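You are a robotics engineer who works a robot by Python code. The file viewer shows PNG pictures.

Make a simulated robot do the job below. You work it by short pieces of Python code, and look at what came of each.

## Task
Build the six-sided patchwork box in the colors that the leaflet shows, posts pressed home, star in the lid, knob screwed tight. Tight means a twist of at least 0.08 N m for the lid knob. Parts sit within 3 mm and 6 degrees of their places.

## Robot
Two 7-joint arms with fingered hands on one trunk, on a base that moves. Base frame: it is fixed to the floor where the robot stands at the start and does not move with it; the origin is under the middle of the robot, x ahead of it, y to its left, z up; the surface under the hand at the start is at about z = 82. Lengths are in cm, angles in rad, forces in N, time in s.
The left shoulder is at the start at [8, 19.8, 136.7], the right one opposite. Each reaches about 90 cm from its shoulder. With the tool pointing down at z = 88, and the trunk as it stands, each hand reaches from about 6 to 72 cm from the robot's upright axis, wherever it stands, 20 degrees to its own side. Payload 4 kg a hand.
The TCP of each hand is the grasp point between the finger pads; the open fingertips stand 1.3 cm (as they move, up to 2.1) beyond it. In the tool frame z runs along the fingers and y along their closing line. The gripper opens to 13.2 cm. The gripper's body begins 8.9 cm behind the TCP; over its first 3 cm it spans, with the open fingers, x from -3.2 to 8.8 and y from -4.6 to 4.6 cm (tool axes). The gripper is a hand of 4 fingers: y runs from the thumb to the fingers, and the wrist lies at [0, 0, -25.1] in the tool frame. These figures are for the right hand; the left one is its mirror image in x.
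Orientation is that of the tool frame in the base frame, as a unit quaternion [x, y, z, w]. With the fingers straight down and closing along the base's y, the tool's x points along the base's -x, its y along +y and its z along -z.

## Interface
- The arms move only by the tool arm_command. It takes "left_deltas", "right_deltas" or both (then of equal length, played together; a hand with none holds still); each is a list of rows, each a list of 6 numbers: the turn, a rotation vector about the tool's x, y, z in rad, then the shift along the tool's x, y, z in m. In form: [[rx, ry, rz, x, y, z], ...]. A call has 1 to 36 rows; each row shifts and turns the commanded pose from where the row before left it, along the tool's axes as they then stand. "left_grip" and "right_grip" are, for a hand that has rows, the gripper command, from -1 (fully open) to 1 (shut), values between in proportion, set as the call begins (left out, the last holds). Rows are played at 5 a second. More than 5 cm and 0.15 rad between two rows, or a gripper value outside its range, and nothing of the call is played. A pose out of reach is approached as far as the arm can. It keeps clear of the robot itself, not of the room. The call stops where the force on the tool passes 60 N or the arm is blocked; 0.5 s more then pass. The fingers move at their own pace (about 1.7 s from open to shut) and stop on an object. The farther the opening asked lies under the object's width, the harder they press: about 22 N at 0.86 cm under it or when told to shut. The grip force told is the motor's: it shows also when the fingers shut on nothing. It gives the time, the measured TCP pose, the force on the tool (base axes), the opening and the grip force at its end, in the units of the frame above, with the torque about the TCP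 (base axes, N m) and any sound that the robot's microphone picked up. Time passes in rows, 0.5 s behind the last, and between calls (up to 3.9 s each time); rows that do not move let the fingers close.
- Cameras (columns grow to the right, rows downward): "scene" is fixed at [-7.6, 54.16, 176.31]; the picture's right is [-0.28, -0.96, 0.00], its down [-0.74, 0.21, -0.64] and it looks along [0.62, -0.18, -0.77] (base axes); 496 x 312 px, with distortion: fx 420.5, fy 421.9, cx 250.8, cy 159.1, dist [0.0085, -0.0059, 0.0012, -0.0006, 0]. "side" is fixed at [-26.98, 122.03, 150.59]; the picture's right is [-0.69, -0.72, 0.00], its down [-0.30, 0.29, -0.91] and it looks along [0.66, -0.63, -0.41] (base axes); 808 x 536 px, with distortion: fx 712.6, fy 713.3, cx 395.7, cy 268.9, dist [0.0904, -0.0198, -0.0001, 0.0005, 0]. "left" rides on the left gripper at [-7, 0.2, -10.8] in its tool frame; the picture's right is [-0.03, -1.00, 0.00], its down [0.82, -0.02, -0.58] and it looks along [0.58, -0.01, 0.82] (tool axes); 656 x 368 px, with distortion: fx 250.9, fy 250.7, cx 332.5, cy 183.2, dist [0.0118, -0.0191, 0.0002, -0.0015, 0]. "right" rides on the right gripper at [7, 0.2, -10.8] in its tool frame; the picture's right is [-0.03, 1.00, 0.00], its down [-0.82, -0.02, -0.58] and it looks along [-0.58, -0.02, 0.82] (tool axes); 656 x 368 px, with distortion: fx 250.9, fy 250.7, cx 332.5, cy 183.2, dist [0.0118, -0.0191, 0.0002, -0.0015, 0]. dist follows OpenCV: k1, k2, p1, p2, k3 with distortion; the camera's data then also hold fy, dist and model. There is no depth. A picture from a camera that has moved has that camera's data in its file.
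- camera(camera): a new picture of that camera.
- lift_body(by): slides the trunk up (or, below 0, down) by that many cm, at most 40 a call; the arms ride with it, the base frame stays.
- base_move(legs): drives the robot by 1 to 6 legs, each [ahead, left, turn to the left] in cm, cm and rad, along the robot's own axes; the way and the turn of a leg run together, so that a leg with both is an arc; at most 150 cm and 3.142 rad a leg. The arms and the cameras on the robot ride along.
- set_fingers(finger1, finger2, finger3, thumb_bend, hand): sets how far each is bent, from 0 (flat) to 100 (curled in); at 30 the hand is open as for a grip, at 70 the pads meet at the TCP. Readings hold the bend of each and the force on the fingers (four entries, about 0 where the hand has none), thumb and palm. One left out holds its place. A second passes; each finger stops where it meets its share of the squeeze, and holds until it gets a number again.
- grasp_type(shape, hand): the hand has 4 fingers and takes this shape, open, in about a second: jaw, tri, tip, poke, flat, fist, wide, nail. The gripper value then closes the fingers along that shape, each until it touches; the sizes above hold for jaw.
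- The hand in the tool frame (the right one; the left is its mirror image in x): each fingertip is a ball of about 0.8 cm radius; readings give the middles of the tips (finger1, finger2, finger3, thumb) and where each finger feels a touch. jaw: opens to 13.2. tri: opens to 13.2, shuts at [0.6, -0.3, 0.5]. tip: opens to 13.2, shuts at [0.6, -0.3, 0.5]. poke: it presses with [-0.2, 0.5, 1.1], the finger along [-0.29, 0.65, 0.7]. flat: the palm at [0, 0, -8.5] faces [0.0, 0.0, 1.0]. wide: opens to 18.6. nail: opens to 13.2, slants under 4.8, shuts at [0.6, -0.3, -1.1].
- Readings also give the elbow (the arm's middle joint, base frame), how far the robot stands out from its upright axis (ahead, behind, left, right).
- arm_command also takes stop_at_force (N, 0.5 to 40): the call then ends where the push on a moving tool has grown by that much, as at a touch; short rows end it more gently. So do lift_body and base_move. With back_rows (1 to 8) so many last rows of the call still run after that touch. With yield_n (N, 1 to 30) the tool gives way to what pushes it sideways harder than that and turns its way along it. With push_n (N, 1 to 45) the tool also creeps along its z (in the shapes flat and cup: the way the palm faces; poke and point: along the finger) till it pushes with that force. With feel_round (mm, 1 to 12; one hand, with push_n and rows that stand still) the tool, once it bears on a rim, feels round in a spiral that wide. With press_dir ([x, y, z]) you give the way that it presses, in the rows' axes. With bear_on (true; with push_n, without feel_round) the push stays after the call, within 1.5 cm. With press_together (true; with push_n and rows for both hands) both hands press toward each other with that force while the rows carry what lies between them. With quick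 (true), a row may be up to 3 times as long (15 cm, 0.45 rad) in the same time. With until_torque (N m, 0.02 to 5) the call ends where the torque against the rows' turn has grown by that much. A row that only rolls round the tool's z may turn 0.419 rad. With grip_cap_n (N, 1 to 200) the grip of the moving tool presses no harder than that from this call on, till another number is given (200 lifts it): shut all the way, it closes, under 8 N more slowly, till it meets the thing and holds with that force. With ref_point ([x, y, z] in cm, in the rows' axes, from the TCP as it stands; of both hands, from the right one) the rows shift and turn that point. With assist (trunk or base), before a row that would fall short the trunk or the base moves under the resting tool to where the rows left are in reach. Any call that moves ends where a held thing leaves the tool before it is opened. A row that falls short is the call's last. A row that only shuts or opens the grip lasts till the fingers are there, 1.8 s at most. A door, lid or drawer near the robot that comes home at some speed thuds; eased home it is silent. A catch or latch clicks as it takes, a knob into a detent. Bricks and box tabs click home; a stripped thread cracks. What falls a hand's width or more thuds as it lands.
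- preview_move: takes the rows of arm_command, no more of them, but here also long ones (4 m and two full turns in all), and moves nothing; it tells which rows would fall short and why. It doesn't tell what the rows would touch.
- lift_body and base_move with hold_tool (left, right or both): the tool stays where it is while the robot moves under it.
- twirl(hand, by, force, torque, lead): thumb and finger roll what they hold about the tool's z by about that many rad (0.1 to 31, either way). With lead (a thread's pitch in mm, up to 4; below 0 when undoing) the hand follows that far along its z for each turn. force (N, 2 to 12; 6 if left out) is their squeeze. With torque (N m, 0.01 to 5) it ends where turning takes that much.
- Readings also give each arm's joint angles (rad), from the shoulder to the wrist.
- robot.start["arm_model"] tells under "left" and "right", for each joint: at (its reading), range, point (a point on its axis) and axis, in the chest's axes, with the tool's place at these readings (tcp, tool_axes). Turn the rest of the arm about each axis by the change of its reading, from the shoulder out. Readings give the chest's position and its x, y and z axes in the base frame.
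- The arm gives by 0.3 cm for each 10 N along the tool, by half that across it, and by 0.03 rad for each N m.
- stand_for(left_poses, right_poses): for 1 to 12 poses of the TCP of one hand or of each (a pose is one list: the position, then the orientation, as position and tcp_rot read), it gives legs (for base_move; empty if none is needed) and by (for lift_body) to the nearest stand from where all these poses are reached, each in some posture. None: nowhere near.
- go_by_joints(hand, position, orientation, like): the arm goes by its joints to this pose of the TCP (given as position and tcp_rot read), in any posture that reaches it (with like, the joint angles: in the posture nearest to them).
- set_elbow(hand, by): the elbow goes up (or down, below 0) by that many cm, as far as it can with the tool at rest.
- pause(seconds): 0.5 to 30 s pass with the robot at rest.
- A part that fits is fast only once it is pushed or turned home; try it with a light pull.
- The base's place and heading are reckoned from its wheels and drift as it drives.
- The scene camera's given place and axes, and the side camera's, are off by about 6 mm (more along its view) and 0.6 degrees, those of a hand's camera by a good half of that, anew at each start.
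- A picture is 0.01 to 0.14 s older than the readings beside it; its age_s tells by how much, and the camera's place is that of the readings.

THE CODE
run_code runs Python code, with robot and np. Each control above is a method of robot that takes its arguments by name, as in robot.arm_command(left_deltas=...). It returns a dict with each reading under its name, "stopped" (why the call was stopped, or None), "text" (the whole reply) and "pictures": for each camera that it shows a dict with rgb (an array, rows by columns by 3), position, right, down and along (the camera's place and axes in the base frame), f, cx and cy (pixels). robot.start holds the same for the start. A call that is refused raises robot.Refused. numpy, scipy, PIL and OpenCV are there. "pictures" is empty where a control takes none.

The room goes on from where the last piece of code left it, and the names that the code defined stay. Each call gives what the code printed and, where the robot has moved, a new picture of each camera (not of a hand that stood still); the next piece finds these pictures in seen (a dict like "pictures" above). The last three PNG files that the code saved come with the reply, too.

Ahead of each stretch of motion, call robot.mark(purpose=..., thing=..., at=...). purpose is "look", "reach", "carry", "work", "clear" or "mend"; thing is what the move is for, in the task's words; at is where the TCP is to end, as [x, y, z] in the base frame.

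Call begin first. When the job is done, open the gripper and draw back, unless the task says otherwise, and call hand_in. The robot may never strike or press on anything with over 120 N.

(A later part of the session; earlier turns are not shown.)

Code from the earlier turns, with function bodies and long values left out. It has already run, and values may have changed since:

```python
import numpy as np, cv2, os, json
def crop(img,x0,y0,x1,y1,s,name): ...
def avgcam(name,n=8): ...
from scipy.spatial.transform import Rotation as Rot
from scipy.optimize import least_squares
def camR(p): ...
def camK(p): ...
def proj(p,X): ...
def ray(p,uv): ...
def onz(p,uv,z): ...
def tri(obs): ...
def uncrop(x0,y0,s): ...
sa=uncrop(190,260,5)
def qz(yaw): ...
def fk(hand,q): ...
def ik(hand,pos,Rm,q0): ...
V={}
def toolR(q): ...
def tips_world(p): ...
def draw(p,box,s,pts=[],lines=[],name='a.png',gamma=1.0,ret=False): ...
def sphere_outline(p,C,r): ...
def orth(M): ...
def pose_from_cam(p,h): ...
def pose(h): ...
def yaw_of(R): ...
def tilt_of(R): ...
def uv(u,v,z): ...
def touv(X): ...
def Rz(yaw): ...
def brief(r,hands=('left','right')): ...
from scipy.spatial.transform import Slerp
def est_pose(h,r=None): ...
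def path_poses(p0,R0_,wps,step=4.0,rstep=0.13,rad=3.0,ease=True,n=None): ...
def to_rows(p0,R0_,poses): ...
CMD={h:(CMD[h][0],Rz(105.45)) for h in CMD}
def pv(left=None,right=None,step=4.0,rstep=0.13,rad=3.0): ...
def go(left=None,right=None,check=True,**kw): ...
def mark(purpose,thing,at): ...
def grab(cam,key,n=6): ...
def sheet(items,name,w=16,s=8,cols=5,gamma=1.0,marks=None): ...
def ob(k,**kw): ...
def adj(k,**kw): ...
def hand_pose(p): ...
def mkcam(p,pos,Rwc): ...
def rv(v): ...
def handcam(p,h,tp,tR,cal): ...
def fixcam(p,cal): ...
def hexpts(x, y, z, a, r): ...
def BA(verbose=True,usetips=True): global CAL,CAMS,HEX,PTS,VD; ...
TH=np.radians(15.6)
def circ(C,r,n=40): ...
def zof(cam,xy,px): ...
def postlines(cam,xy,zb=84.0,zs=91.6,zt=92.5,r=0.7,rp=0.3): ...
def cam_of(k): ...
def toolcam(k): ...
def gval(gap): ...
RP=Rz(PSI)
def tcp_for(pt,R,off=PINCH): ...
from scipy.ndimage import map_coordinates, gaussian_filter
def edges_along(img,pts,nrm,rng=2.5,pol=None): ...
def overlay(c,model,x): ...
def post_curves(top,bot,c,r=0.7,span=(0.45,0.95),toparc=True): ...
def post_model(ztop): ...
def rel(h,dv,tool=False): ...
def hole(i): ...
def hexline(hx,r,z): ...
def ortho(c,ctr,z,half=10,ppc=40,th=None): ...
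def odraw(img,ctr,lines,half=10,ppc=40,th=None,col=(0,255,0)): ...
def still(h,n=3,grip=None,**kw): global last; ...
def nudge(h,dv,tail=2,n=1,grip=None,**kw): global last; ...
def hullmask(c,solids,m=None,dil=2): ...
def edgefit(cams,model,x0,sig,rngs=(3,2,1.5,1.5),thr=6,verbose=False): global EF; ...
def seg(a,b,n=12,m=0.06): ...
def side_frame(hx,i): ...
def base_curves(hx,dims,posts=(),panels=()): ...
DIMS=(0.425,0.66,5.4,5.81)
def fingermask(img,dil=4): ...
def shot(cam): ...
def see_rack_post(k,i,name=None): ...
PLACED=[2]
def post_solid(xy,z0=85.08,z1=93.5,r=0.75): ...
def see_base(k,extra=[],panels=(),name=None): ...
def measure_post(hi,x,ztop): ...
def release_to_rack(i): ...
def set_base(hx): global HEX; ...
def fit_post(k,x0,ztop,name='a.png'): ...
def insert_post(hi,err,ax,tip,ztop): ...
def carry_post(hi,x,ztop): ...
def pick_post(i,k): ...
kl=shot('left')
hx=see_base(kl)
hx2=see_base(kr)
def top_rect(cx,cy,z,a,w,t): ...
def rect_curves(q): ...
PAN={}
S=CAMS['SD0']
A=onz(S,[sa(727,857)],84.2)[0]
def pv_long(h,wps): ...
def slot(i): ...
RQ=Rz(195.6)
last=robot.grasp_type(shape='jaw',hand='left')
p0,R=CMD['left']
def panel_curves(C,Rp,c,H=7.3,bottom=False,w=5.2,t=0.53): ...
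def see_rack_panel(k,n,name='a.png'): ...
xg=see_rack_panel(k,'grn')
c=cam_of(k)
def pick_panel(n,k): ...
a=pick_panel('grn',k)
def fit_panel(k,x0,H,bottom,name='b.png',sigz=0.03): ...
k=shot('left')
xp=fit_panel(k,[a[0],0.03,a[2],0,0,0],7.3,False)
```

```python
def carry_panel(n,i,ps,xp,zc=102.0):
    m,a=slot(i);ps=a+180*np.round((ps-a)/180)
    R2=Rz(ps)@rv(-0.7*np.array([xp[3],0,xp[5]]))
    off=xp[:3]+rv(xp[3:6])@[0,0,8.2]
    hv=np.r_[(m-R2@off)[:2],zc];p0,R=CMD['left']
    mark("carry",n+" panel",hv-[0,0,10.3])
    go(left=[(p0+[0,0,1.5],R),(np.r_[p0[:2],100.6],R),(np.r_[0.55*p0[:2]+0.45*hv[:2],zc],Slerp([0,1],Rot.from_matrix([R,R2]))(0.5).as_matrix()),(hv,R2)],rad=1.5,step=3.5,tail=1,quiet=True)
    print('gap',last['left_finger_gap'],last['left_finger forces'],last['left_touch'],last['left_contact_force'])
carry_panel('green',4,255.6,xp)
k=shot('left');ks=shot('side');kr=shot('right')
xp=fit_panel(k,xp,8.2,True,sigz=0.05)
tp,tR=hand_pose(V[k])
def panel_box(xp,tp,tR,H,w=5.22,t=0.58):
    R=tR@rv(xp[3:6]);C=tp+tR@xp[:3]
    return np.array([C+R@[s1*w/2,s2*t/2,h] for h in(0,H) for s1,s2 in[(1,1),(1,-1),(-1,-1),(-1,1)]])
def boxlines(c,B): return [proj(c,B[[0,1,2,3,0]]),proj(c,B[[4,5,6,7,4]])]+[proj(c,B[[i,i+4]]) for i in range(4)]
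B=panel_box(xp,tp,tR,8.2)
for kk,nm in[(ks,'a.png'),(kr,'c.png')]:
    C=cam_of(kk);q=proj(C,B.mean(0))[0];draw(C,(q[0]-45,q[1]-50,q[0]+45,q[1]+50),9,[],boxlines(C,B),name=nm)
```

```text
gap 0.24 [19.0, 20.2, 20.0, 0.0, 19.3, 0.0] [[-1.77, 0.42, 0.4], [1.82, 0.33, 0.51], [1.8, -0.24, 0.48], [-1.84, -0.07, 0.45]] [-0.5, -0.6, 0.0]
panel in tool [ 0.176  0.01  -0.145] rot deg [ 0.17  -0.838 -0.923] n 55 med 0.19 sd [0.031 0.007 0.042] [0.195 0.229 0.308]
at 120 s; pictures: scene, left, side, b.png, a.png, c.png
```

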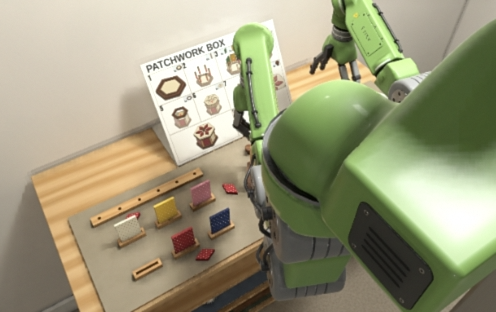

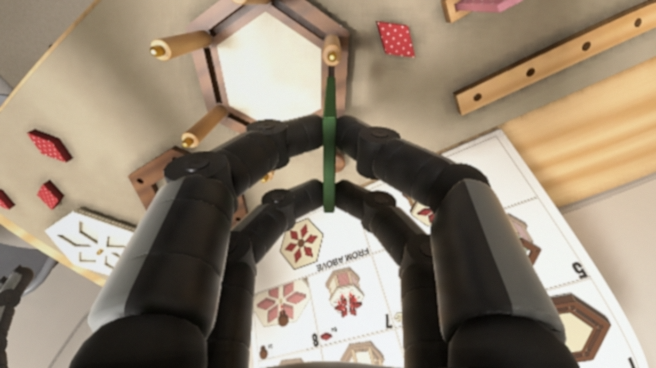

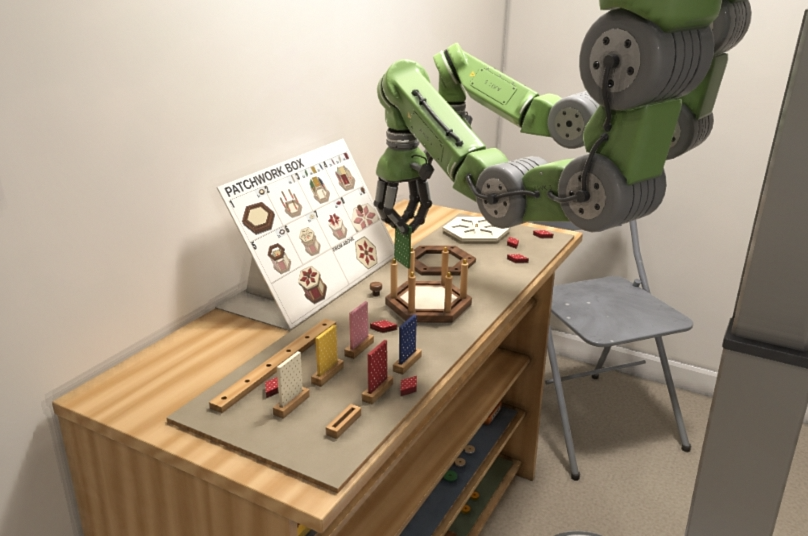

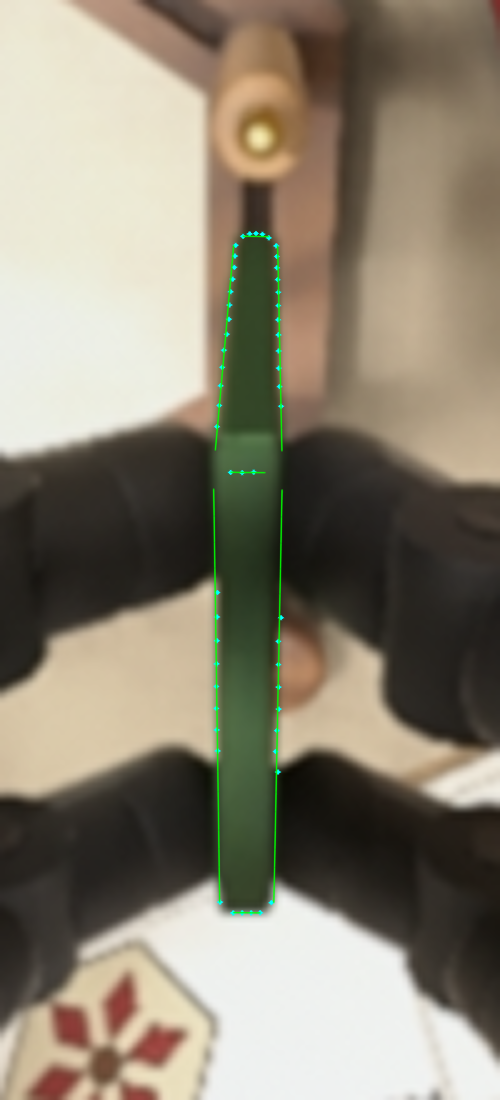

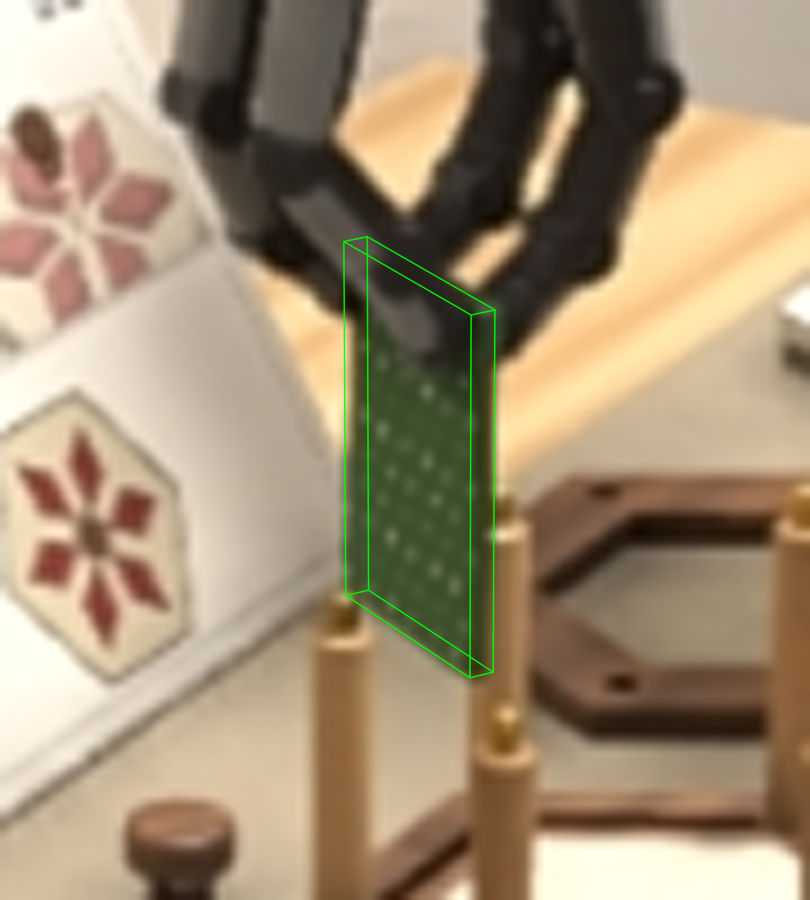

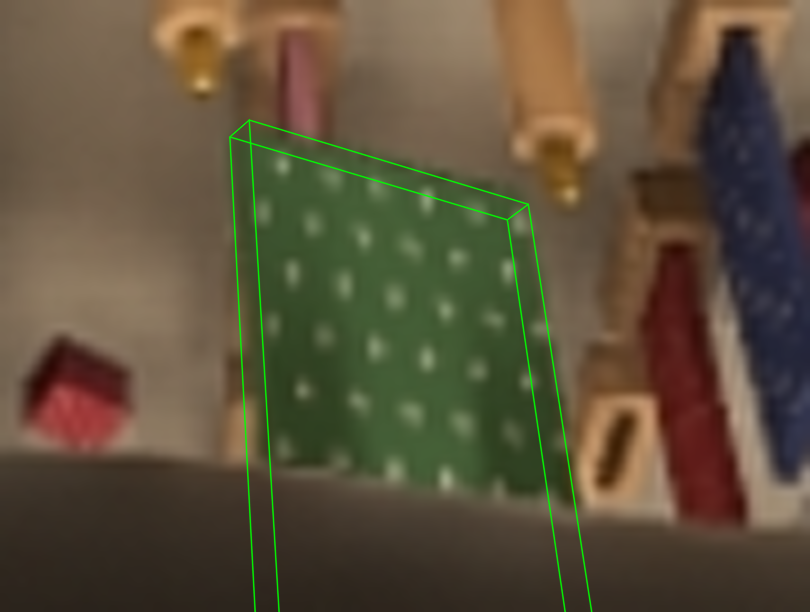

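```python
def fit_panel(k,x0,H,bottom,name='b.png',sigz=0.3):
    c=toolcam(k);c['mask']=fingermask(c['rgb'],1)
    m=lambda x,c:panel_curves(x[:3],rv(x[3:6]),c,H,bottom,5.22,0.58)
    img=gaussian_filter(c['rgb'].astype(np.float32),(0.5,0.5,0))
    # scan along the panel's centre line for the three cross edges
    C=np.array(x0[:3]);Rp=rv(x0[3:6]);K=np.array([C+Rp@[-2.61,0,0],C+Rp@[2.61,0,0],C+Rp@[-2.61,0,H]]);q=proj(c,K);rows=[]
    for j,(u0,v0) in enumerate(q):
        vs=np.arange(v0-13,v0+13,0.25) if j<2 else np.arange(v0-6,v0+6,0.25)
        pr=np.mean([np.stack([map_coordinates(img[...,ch],[vs,np.full_like(vs,u0+du)],order=1) for ch in range(3)],-1) for du in(-1.5,0,1.5)],0)
        g=np.linalg.norm(pr[6:]-pr[:-6],axis=1)/(pr[3:-3].mean(1)+25)*np.exp(-0.5*((vs[3:-3]-v0)/12)**2);rows.append(vs[3:-3][g.argmax()])
    use=3 if bottom else 2
    def f(y):
        C=np.array([y[0],x0[1],y[1]]);Rp=rv([x0[3],y[2],x0[5]])
        return np.r_[(proj(c,[C+Rp@[-2.61,0,0],C+Rp@[2.61,0,0],C+Rp@[-2.61,0,H]])[:,1]-rows)[:use],(y[2]-x0[4])/0.1]
    y=least_squares(f,[x0[0],x0[2],x0[4]]).x
    x=edgefit([c],m,[y[0],x0[1],y[1],x0[3],y[2],x0[5]],[.3,.3,sigz,.05,.02,.05],rngs=(3,2,1.5))
    print('panel in tool',x[:3],'rot deg',np.degrees(x[3:6]),'n',EF['n'],'med %.2f'%EF['med'],'rows',rows)
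    if name:draw(c,(280,30,380,250),5,EF['pts'][0],overlay(c,m,x),name=name)
    return x
print(last['left_fingertips'])
for H in(7.8,8.2,8.6): xp=fit_panel(k,np.array([-0.11,0,-1.0,0,0,0]),H,True)
xp=fit_panel(k,np.array([-0.11,0,-1.0,0,0,0]),8.2,True)
B=panel_box(xp,tp,tR,8.2)
for kk,nm in[(ks,'a.png'),(kr,'c.png')]:
    C=cam_of(kk);q=proj(C,B.mean(0))[0];draw(C,(q[0]-45,q[1]-50,q[0]+45,q[1]+50),9,[],boxlines(C,B)+sum([postlines(C,hole(i),85.0,92.45,93.45)[1:] for i in range(6)],[]),name=nm)
```

```text
[[-1.85, 0.8, 0.36], [1.8, 0.81, 0.5], [1.75, -0.75, 0.49], [-1.82, -0.73, 0.36]]
panel in tool [-0.262  0.014 -0.513] rot deg [ 0.14   1.385 -0.692] n 59 med 0.26 rows [np.float64(116.16209388423849), np.float64(211.62032626206482), np.float64(76.06690353793496)]
panel in tool [-0.238  0.015 -0.466] rot deg [ 0.167  1.847 -0.742] n 59 med 0.23 rows [np.float64(116.16209388423849), np.float64(211.62032626206482), np.float64(76.12828055039604)]
panel in tool [-0.217  0.016 -0.427] rot deg [ 0.168  2.263 -0.737] n 60 med 0.18 rows [np.float64(116.16209388423849), np.float64(211.62032626206482), np.float64(76.2444931432124)]
panel in tool [-0.238  0.015 -0.466] rot deg [ 0.167  1.847 -0.742] n 59 med 0.23 rows [np.float64(116.16209388423849), np.float64(211.62032626206482), np.float64(76.12828055039604)]
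at 120 s; pictures: b.png, a.png, c.png
```

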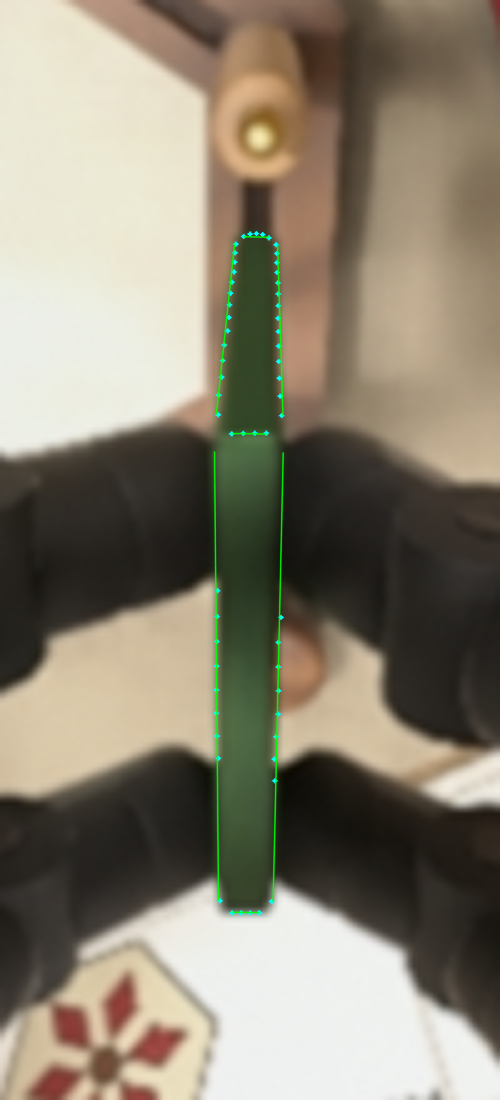

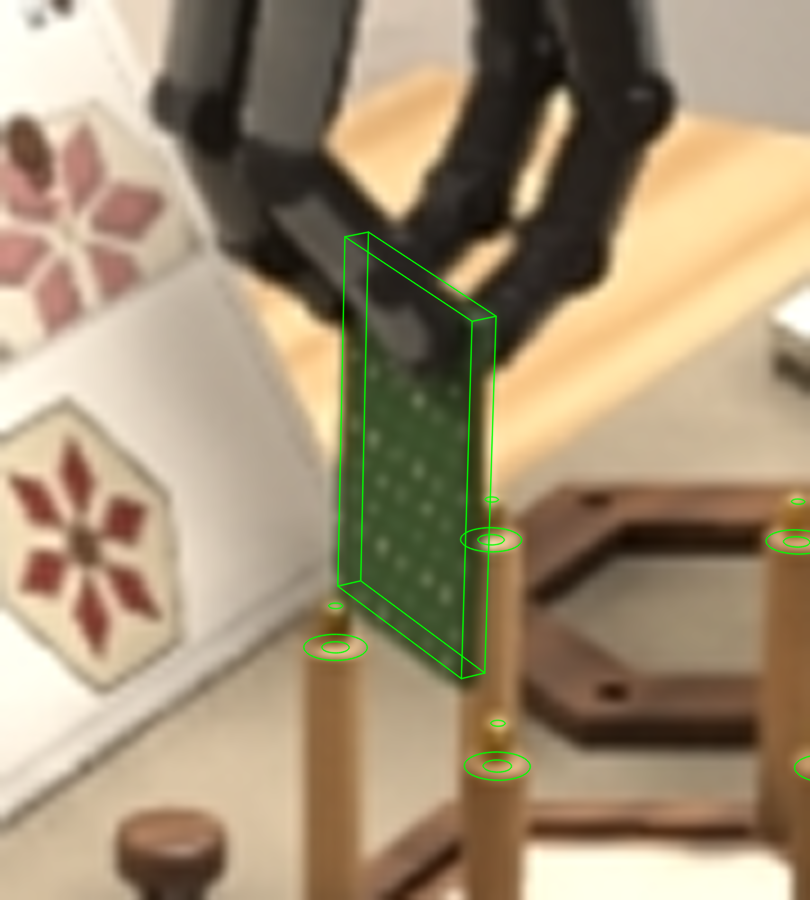

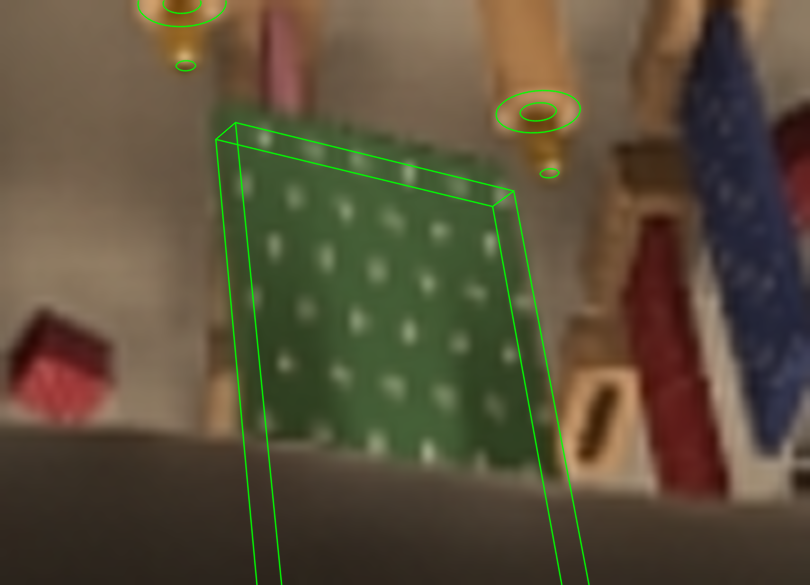

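```python
FACES=[(0,1,2,3),(4,5,6,7),(0,1,5,4),(1,2,6,5),(2,3,7,6),(3,0,4,7)]
def sil_edges(B,c,faces=FACES):
    ctr=B.mean(0);E={}
    for F in faces:
        m=B[list(F)].mean(0);n=np.cross(B[F[1]]-B[F[0]],B[F[2]]-B[F[1]]);n*=np.sign(n@(m-ctr));vis=n@(c['position']-m)>0
        for a,b in zip(F,F[1:]+F[:1]):E.setdefault((min(a,b),max(a,b)),[]).append(vis)
    return [e for e,v in E.items() if len(v)==2 and v[0]!=v[1]]
def posttop_curves(hx,c,zs=92.47):
    out=[]
    for q in hexpts(*hx):
        top=np.r_[q[:2],zs];cv_=post_curves(top,q,c,span=(0.05,0.6))
        out+=cv_[:2]+[cv_[4]]
    return out
def see_box(k,extra=[],panels=(),name=None,zfree=False):
    c=cam_of(k);hx=HEX[0];fm=hullmask(c,extra,fingermask(c['rgb'])) if V[k]['cam'] in('left','right') else hullmask(c,extra)
    c1=dict(c,mask=hullmask(c,[post_solid(hole(i)) for i in PLACED],fm),part=0);c2=dict(c,mask=fm,part=1)
    def m(x,c):
        h=[x[0],x[1],hx[2]+x[3],x[2],7.0]
        return base_curves(h,DIMS,PLACED,panels) if c['part']==0 else posttop_curves(h,c,92.47+x[3])
    x=edgefit([c1,c2],m,[hx[0],hx[1],hx[3],0],[.3,.3,.02,0.1 if zfree else 0.002],rngs=(3,2,1.5))
    print('box seen-model',x[:2]-hx[:2],'dz %.2f'%x[3],'dyaw %.2f'%np.degrees(x[2]-hx[3]),'n',EF['n'],'med %.2f'%EF['med'])
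    if name:
        q=np.vstack(EF['pts']);a=q.min(0)-10;b=q.max(0)+10;draw(c,(*a,*b),min(6,1300/(b-a)[0],1100/(b-a)[1]),q,name=name)
    return np.array([x[0],x[1],hx[2]+x[3],x[2],7.0])
B=panel_box(xp,tp,tR,8.5)
hxl=see_box(k,[B],name='a.png',zfree=True);hxr=see_box(kr,[B]);hxs=see_box(ks,[B])
def shifted(c,hx_):
    c=dict(c);c['position']=c['position']+np.r_[hxl[:3]-hx_[:3]];return c
cl=dict(cam_of(k),id=0);cl['mask']=fingermask(cl['rgb'],1)
cs=dict(shifted(cam_of(ks),hxs),id=1);cs['mask']=fingermask(cs['rgb'],1)*0;cs['mask'][:238]=1
cr=dict(shifted(cam_of(kr),hxr),id=2);cr['mask']=fingermask(cr['rgb'],2)
SE={c['id']:sil_edges(B,c) for c in(cs,cr)}
def m(x,c):
    if c['id']==0: return panel_curves(tp+tR@x[:3],tR@rv(x[3:6]),c,x[6],True,5.22,0.58)
    B=panel_box(x,tp,tR,x[6]);return [seg(B[a],B[b],14 if np.linalg.norm(B[a]-B[b])>1 else 2) for a,b in SE[c['id']]]
x=edgefit([cl,cs,cr],m,[*xp,8.5],[.3,.3,.3,.05,.05,.05,.5],rngs=(2,1.5,1.5));print(x[:3],np.degrees(x[3:6]),x[6],EF['sd'])
B=panel_box(x,tp,tR,x[6])
for C,nm,j in[(cs,'b.png',1),(cr,'c.png',2)]:
    q=proj(C,B.mean(0))[0];draw(C,(q[0]-35,q[1]-45,q[0]+35,q[1]+35),9,EF['pts'][j],boxlines(C,B),name=nm)
```

```text
box seen-model [-0.07  -0.006] dz 0.11 dyaw -0.06 n 298 med 0.22
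box seen-model [ 0.017 -0.027] dz 0.00 dyaw 0.04 n 399 med 0.20
box seen-model [ 0.172 -0.113] dz 0.00 dyaw -0.46 n 339 med 0.55
[-0.238  0.016 -0.464] [ 0.044  2.042 -0.558] 8.470434176320522 [0.017 0.006 0.031 0.002 0.003 0.004 0.037]
at 120 s; pictures: a.png, b.png, c.png
```

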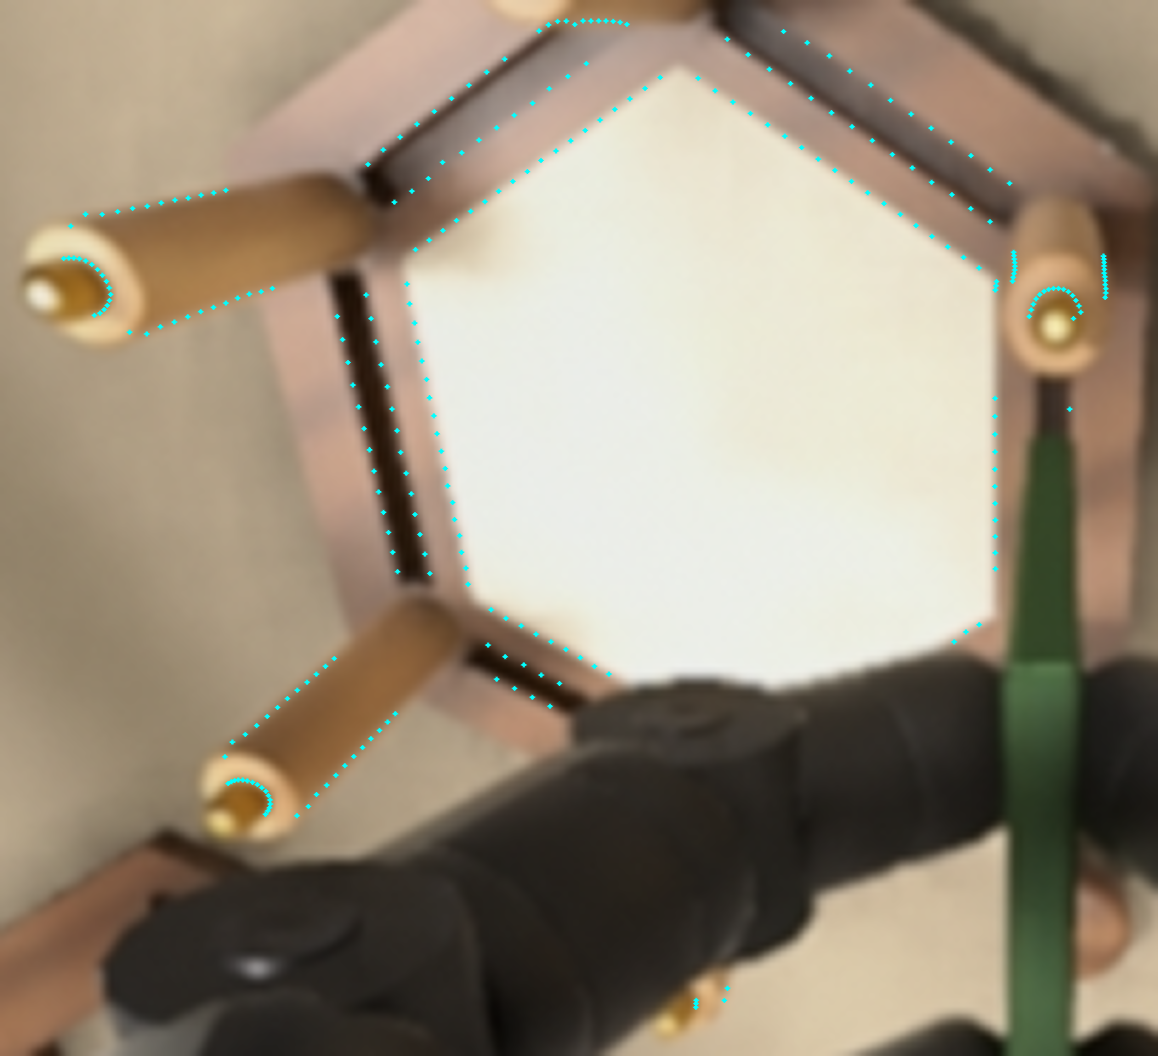

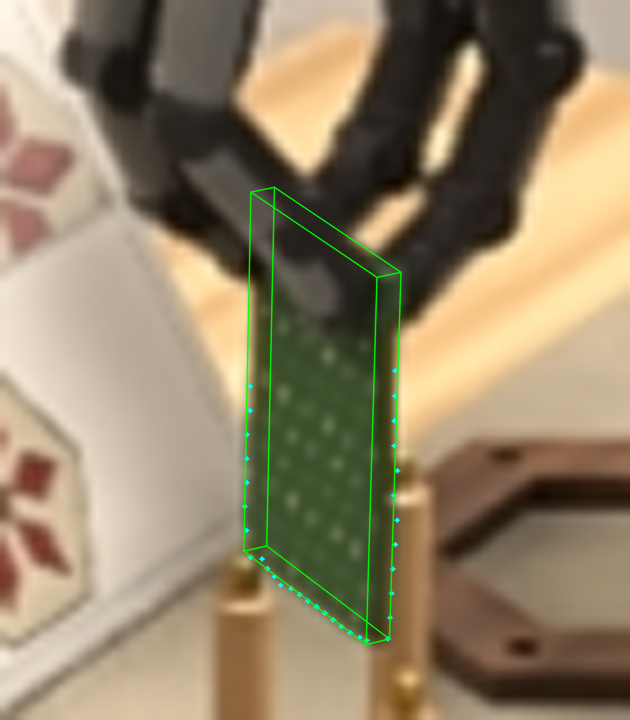

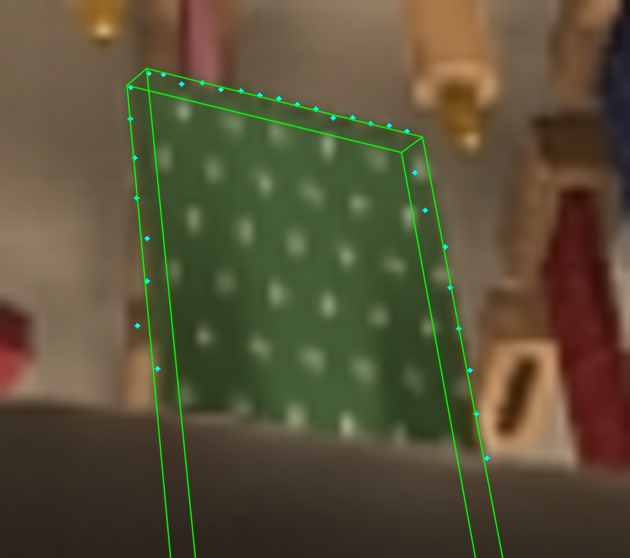

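```python
PH=8.45
def align_panel(xp,hx,i,tp,tR,zb):
    """commanded pose that puts the panel upright with its foot at zb over slot i"""
    m,t,n=side_frame(hx,i);Rw=tR@rv(xp[3:6]);n=n*np.sign(n@Rw[:,1])
    Rd=qz(np.arctan2(n[1],n[0])).as_matrix();tR2=Rd@rv(xp[3:6]).T
    foot=xp[:3]+rv(xp[3:6])@[0,0,PH]
    tp2=np.r_[m[:2],hx[2]+zb]-tR2@foot
    e=Rd.T@(np.r_[m[:2],0]-np.r_[(tp+tR@foot)[:2],0]);dr=Rot.from_matrix(Rw.T@Rd).as_rotvec()
    print('foot->slot along %.3f across %.3f, height %.2f, turn deg'%(e[0],e[1],(tp+tR@foot)[2]-hx[2]),np.degrees(dr))
    p,R=CMD['left'];return p+tp2-tp,tR2@tR.T@R
xp=x[:6]
p2,R2=align_panel(xp,hxl,4,tp,tR,0.5)
p0=CMD['left'][0]
go(left=[(np.r_[p2[:2],p0[2]-0.6],R2),(p2,R2)],step=0.6,rad=0.1,ease=False,stop_at_force=3)
def remeasure(xp,i,panels):
    k=shot('left');tp,tR=hand_pose(V[k]);B=panel_box(xp,tp,tR,PH)
    hx=see_box(k,[B],panels,name='a.png',zfree=True)
    c=toolcam(k);cw=cam_of(k);c['mask']=hullmask(cw,[post_solid(q,hx[2],93.5) for q in hexpts(*hx)],fingermask(c['rgb'],1))
    m=lambda x,c:panel_curves(x[:3],rv(x[3:6]),c,PH,True,5.22,0.58)
    x=edgefit([c],m,xp,[.1,.1,.05,.004,.002,.01],rngs=(2,1.5));print('panel change',x[:3]-xp[:3],np.degrees(x[3:]-xp[3:]),'n',EF['n'])
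    draw(c,(280,30,380,250),5,EF['pts'][0],overlay(c,m,x),name='b.png')
    return k,hx,x,tp,tR
k,hxl,xq,tp,tR=remeasure(xp,4,())
p2,R2=align_panel(xp,hxl,4,tp,tR,0.2)
```

```text
foot->slot along -0.299 across 0.017, height 8.75, turn deg [ 0.073 -1.858  0.673]
left rows 14 cmd [63.002 32.915 93.747] est-cmd [-0.022  0.122  0.048] yaw 254.32 tilt [-2.184  0.515]
t=124.0 stopped=None
 left pos [62.91, 33.03, 93.79] F [-0.6, -0.4, 0.1] T [-0.02, 0.03, 0.02] gap 0.24 gf 21.9 ff [19.1, 20.2, 20.1, 0.0, 19.3, 0.0]
  left_touch: [[-1.82, 0.46, 0.42], [1.74, 0.36, 0.56], [1.77, -0.32, 0.39], [-1.77, -0.15, 0.41]]
  left joints allow a turn about the tool's z of: [3.665, -2.793]
box seen-model [-0.059  0.046] dz 0.32 dyaw 0.15 n 289 med 0.24
panel change [ 0.003 -0.009  0.002] [-0.001  0.001 -0.014] n 6
foot->slot along 0.136 across 0.028, height 0.42, turn deg [ 0.038  0.202 -0.298]
at 124 s; pictures: scene, left, side, a.png, b.png
```

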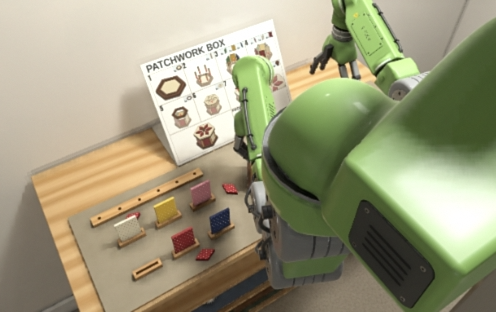

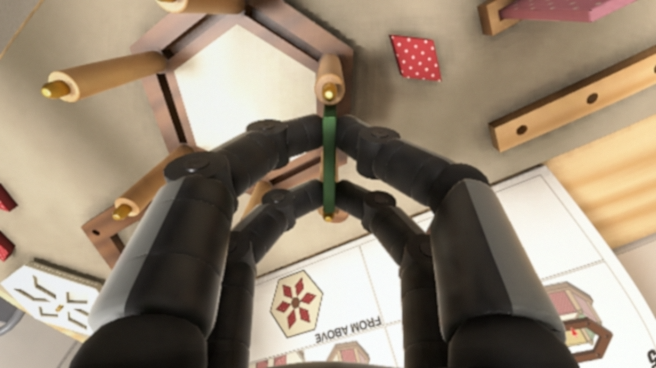

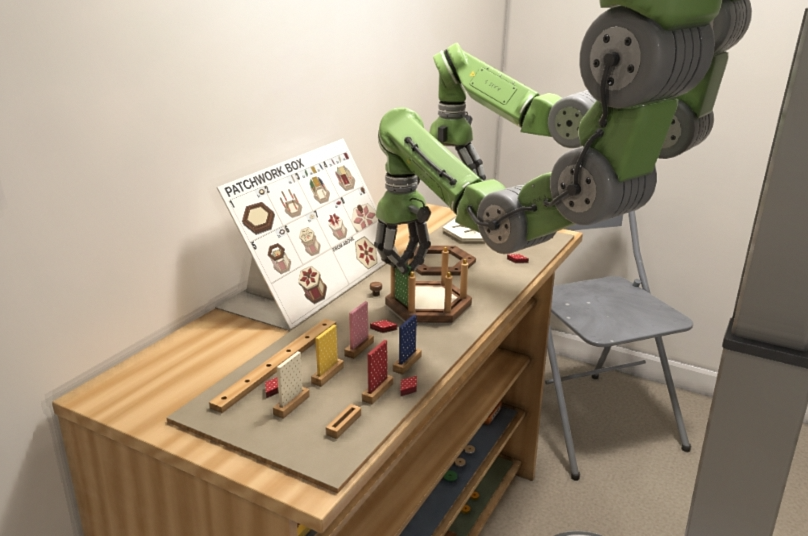

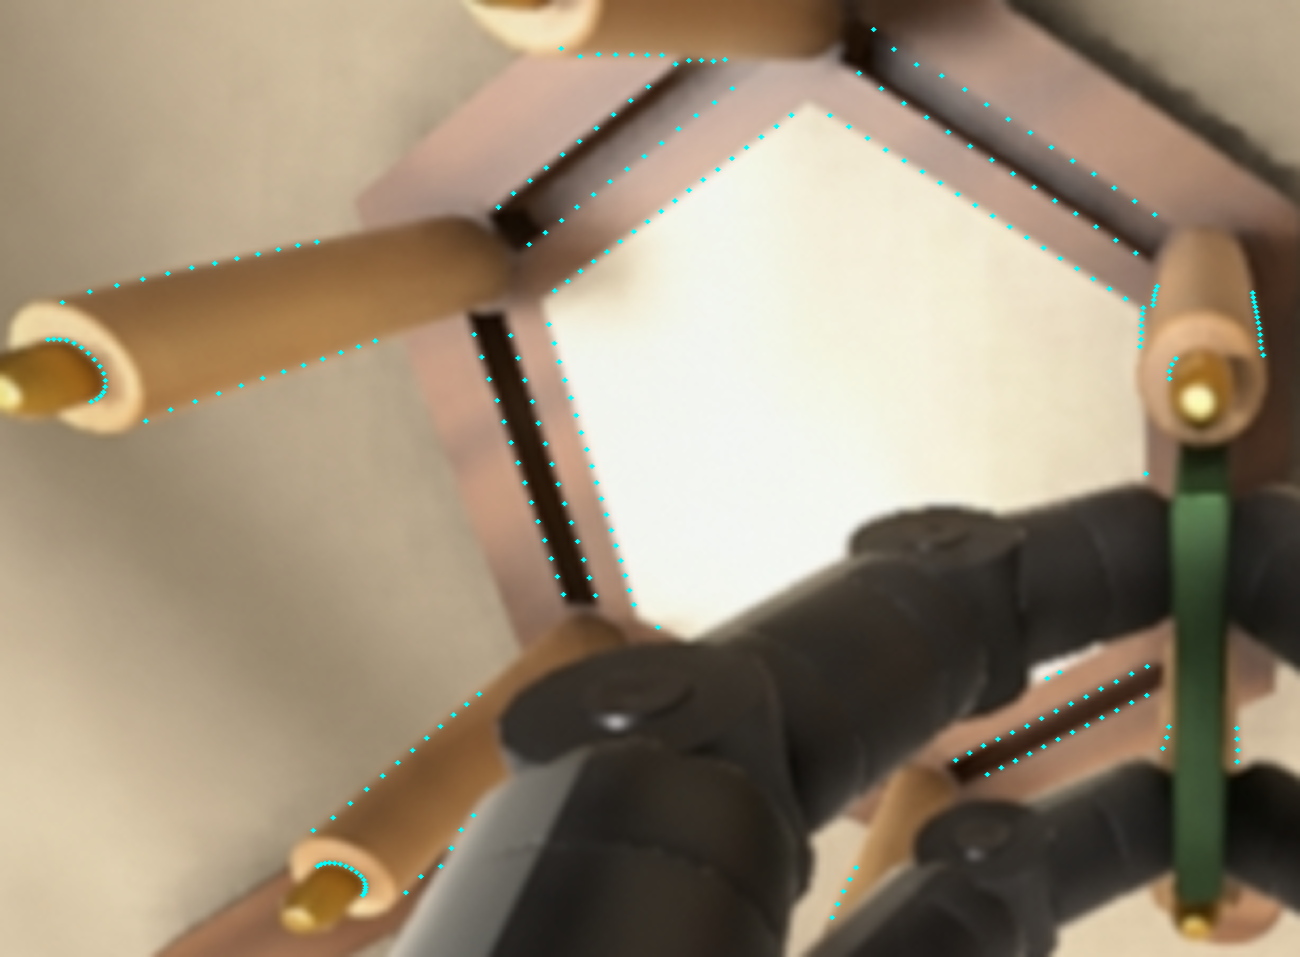

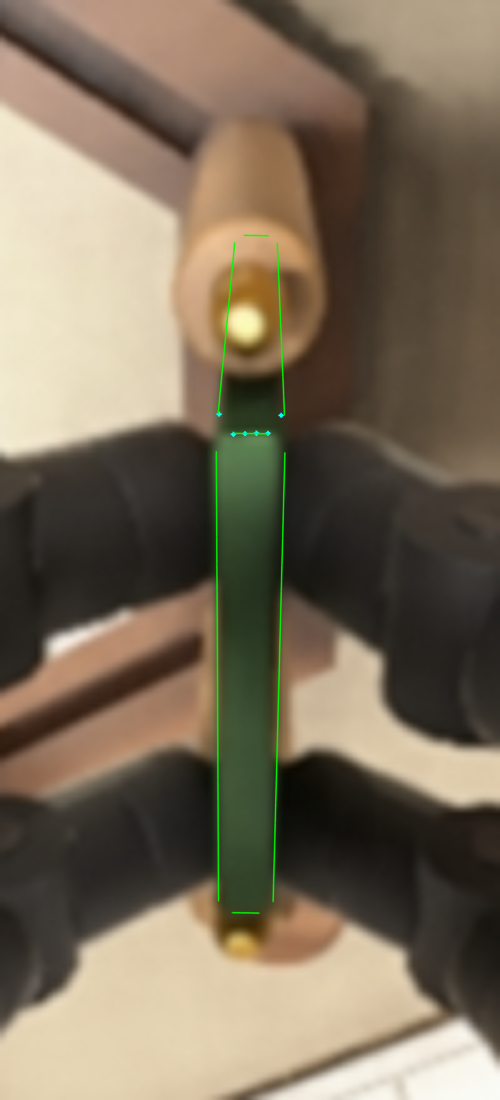

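```python
def see_box(k,extra=[],panels=(),name=None,zfree=False,parts=(0,1),sigz=0.1,quiet=False):
    c=cam_of(k);hx=HEX[0];fm=hullmask(c,extra,fingermask(c['rgb'])) if V[k]['cam'] in('left','right') else hullmask(c,extra)
    cs_=[dict(c,mask=hullmask(c,[post_solid(hole(i)) for i in PLACED],fm),part=0),dict(c,mask=fm,part=1)]
    def m(x,c):
        h=[x[0],x[1],hx[2]+x[3],x[2],7.0]
        return base_curves(h,DIMS,PLACED,panels) if c['part']==0 else posttop_curves(h,c,92.47+x[3])
    x=edgefit([cs_[i] for i in parts],m,[hx[0],hx[1],hx[3],0],[.3,.3,.02,sigz if zfree else 0.0005],rngs=(3,2,1.5))
    if not quiet:print('box seen-model',x[:2]-hx[:2],'dz %.2f'%x[3],'dyaw %.2f'%np.degrees(x[2]-hx[3]),'n',EF['n'],'med %.2f'%EF['med'])
    if name:
        q=np.vstack(EF['pts']);a=q.min(0)-10;b=q.max(0)+10;draw(c,(*a,*b),min(6,1300/(b-a)[0],1100/(b-a)[1]),q,name=name)
    return np.array([x[0],x[1],hx[2]+x[3],x[2],7.0])
B=panel_box(xp,tp,tR,PH)
for parts in[(0,),(1,),(0,1)]:
    for zf in(False,True):
        print(parts,zf,end=' ');h_=see_box(k,[B],(),None,zf,parts,0.5);align_panel(xp,h_,4,tp,tR,0.2)
for kk in['L7','L3']: 
    P_=PLACED;PLACED=[];see_box(kk,[],(),None,True,(0,),0.5);PLACED=P_
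kr=shot('right');see_box(kr,[B],(),None,True,(0,),0.5);hr=see_box(kr,[B],(),None,False,(0,),0.5)
C=cam_of(kr);C['position']=C['position']+np.r_[see_box(k,[B],(),None,False,(0,))[:2]-hr[:2],0]
q=proj(C,B.mean(0))[0];draw(C,(q[0]-35,q[1]-40,q[0]+35,q[1]+35),12,[],boxlines(C,B),name='a.png')
```

```text
(0,) False box seen-model [-0.089 -0.081] dz 0.00 dyaw 0.11 n 162 med 0.37
foot->slot along 0.145 across 0.159, height 0.74, turn deg [ 0.038  0.202 -0.253]
(0,) True box seen-model [-0.071  0.   ] dz 0.20 dyaw 0.00 n 162 med 0.18
foot->slot along 0.153 across 0.075, height 0.54, turn deg [ 0.038  0.202 -0.148]
(1,) False box seen-model [-0.056  0.054] dz -0.00 dyaw 0.15 n 126 med 0.41
foot->slot along 0.137 across 0.019, height 0.74, turn deg [ 0.038  0.202 -0.296]
(1,) True box seen-model [-0.056  0.049] dz -0.04 dyaw 0.12 n 126 med 0.39
foot->slot along 0.142 across 0.024, height 0.78, turn deg [ 0.038  0.202 -0.267]
(0, 1) False box seen-model [-0.083 -0.055] dz 0.00 dyaw 0.40 n 289 med 0.67
foot->slot along 0.112 across 0.133, height 0.74, turn deg [ 0.037  0.202 -0.544]
(0, 1) True box seen-model [-0.059  0.046] dz 0.32 dyaw 0.15 n 289 med 0.24
foot->slot along 0.136 across 0.028, height 0.42, turn deg [ 0.038  0.202 -0.298]
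box seen-model [0.107 0.136] dz 0.07 dyaw 0.55 n 202 med 0.18
box seen-model [ 0.313 -0.015] dz -0.26 dyaw 0.58 n 60 med 0.18
box seen-model [ 0.025 -0.021] dz -0.03 dyaw 0.08 n 150 med 0.11
box seen-model [ 0.042 -0.044] dz -0.00 dyaw 0.08 n 150 med 0.11
box seen-model [-0.089 -0.081] dz 0.00 dyaw 0.11 n 162 med 0.37
at 124 s; pictures: a.png
```

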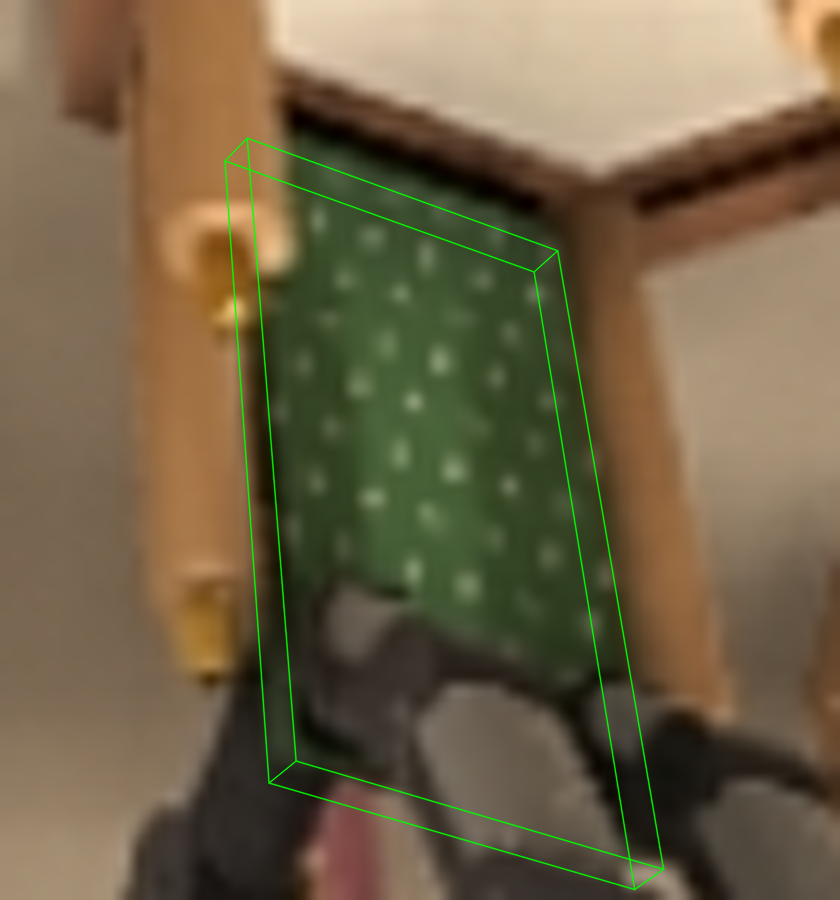

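```python
ha=see_box(k,[B],(),None,True,(0,),0.5);hb=see_box(k,[B],(),None,True,(0,1),0.1)
hxl=(ha+hb)/2
p2,R2=align_panel(xp,hxl,4,tp,tR,0.3)
def sink(p2,R2,depth=1.5,f=3):
    r=go(left=[(p2,R2),(p2-[0,0,0.3+depth],R2)],step=0.3,rad=0.02,ease=False,stop_at_force=f,quiet=True,check=False)
    tp,tR=est_pose('left');foot=tp+tR@(xp[:3]+rv(xp[3:6])@[0,0,PH])
    print('stop',r['stopped'],'foot z %.2f'%foot[2],'F',r['left_contact_force'],'T',r['left_torque'],r.get('heard',''))
    return foot[2]
sink(p2,R2)
```

```text
box seen-model [-0.071  0.   ] dz 0.20 dyaw 0.00 n 162 med 0.18
box seen-model [-0.059  0.046] dz 0.32 dyaw 0.15 n 289 med 0.24
foot->slot along 0.145 across 0.051, height 0.48, turn deg [ 0.038  0.202 -0.223]
stop stopped in row 7 (left hand): the force on the tool changed by as much as was asked; the commanded pose now lies on the row's line, as far along as the tool got foot z 84.11 F [-0.8, 0.8, 0.1] T [-0.01, -0.01, 0.02]
at 126 s; pictures: scene, left, side
```

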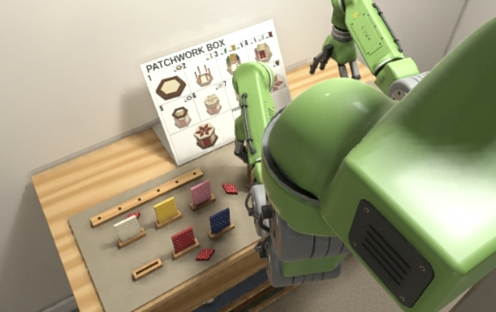

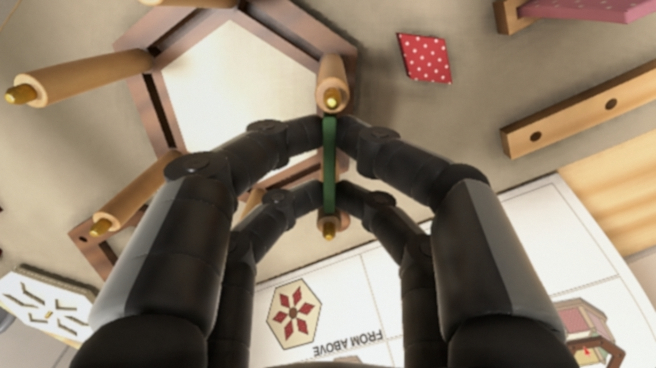

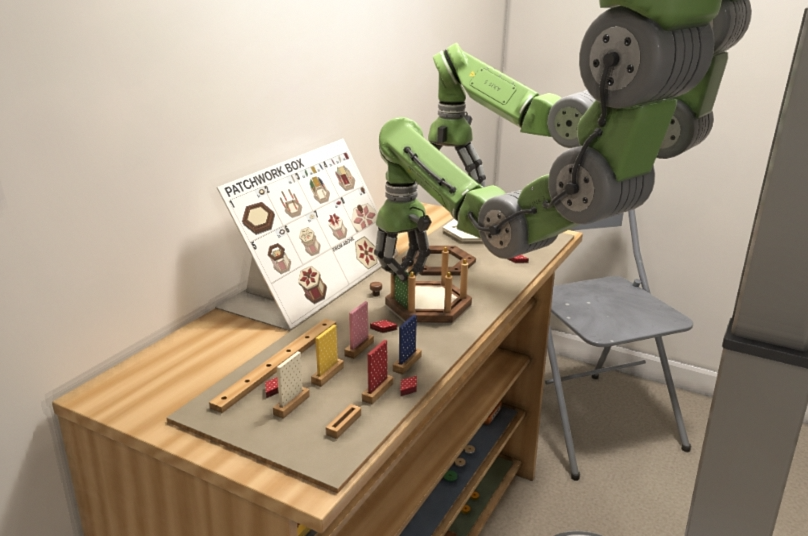

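```python
mark("work","green panel",CMD['left'][0])
r=still('left',3,push_n=8);F=r['left_contact_force'];tp,tR=est_pose('left')
print('push',F,r['left_torque'],'foot z %.2f'%(tp+tR@(xp[:3]+rv(xp[3:6])@[0,0,PH]))[2],r.get('heard'))
CMD['left']=(np.r_[CMD['left'][0][:2],tp[2]-F[2]/17.5],CMD['left'][1])
PANELS=[4]
def release_to_panel(n,nxt,Fz=0):
    p0,R=CMD['left'];mark("clear",n+" panel",p0+[0,0,3])
    if Fz>3: nudge('left',[0,0,(Fz-1.5)/17.5],tail=0)
    p0,R=CMD['left']
    go(left=[(p0+[0,0,1.6],R)],lgrip=gval(2.2),head=3,step=2.0,ease=False,quiet=True,check=False)
    if nxt is None: return
    c=PAN[nxt][:2];mark("reach",NAME[nxt]+" panel",np.r_[c,90.85])
    go(left=[(np.r_[p0[:2],96.8],R),(np.r_[c*0.9+p0[:2]*0.1,96.3],RQ),(np.r_[c,94.0],RQ)],tail=1,rad=2.0,quiet=True)
    return shot('left')
NAME=dict(grn='green',yel='yellow',blu='blue',pink='pink',wh='cream',red='red')
k=release_to_panel('green','yel',F[2])
see_rack_panel(k,'yel','b.png')
def placed_panel(i,hx=None,ztop=92.42):
    m,t,n=side_frame(HEX[0] if hx is None else hx,i)
    return np.array([np.r_[m[:2],z]+s1*t*2.61+s2*n*0.29 for z in(ztop,85.08) for s1,s2 in[(1,1),(1,-1),(-1,-1),(-1,1)]])
def check_box(names=('a.png','c.png')):
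    for cam,nm in zip(('side','right'),names):
        kk=shot(cam);C=cam_of(kk);q=proj(C,np.r_[HEX[0][:2],89])[0]
        draw(C,(q[0]-60,q[1]-55,q[0]+70,q[1]+55),8,[],sum([boxlines(C,placed_panel(i))[:1] for i in PANELS],[]),name=nm)
check_box()
```

```text
push [-0.9, 0.0, 8.2] [0.01, 0.02, 0.0] foot z 83.95 None
left nudge [0.    0.    0.383] est [63.014 32.996 91.994] F [-1.1, 0.3, 1.2] mean None T [0.02, -0.01, 0.0] stop None 
yel seen-model [0.042 0.066] yaw 16.25 lean 0.34 n 76 med 0.44
at 133 s; pictures: scene, left, side, b.png, a.png, c.png
```

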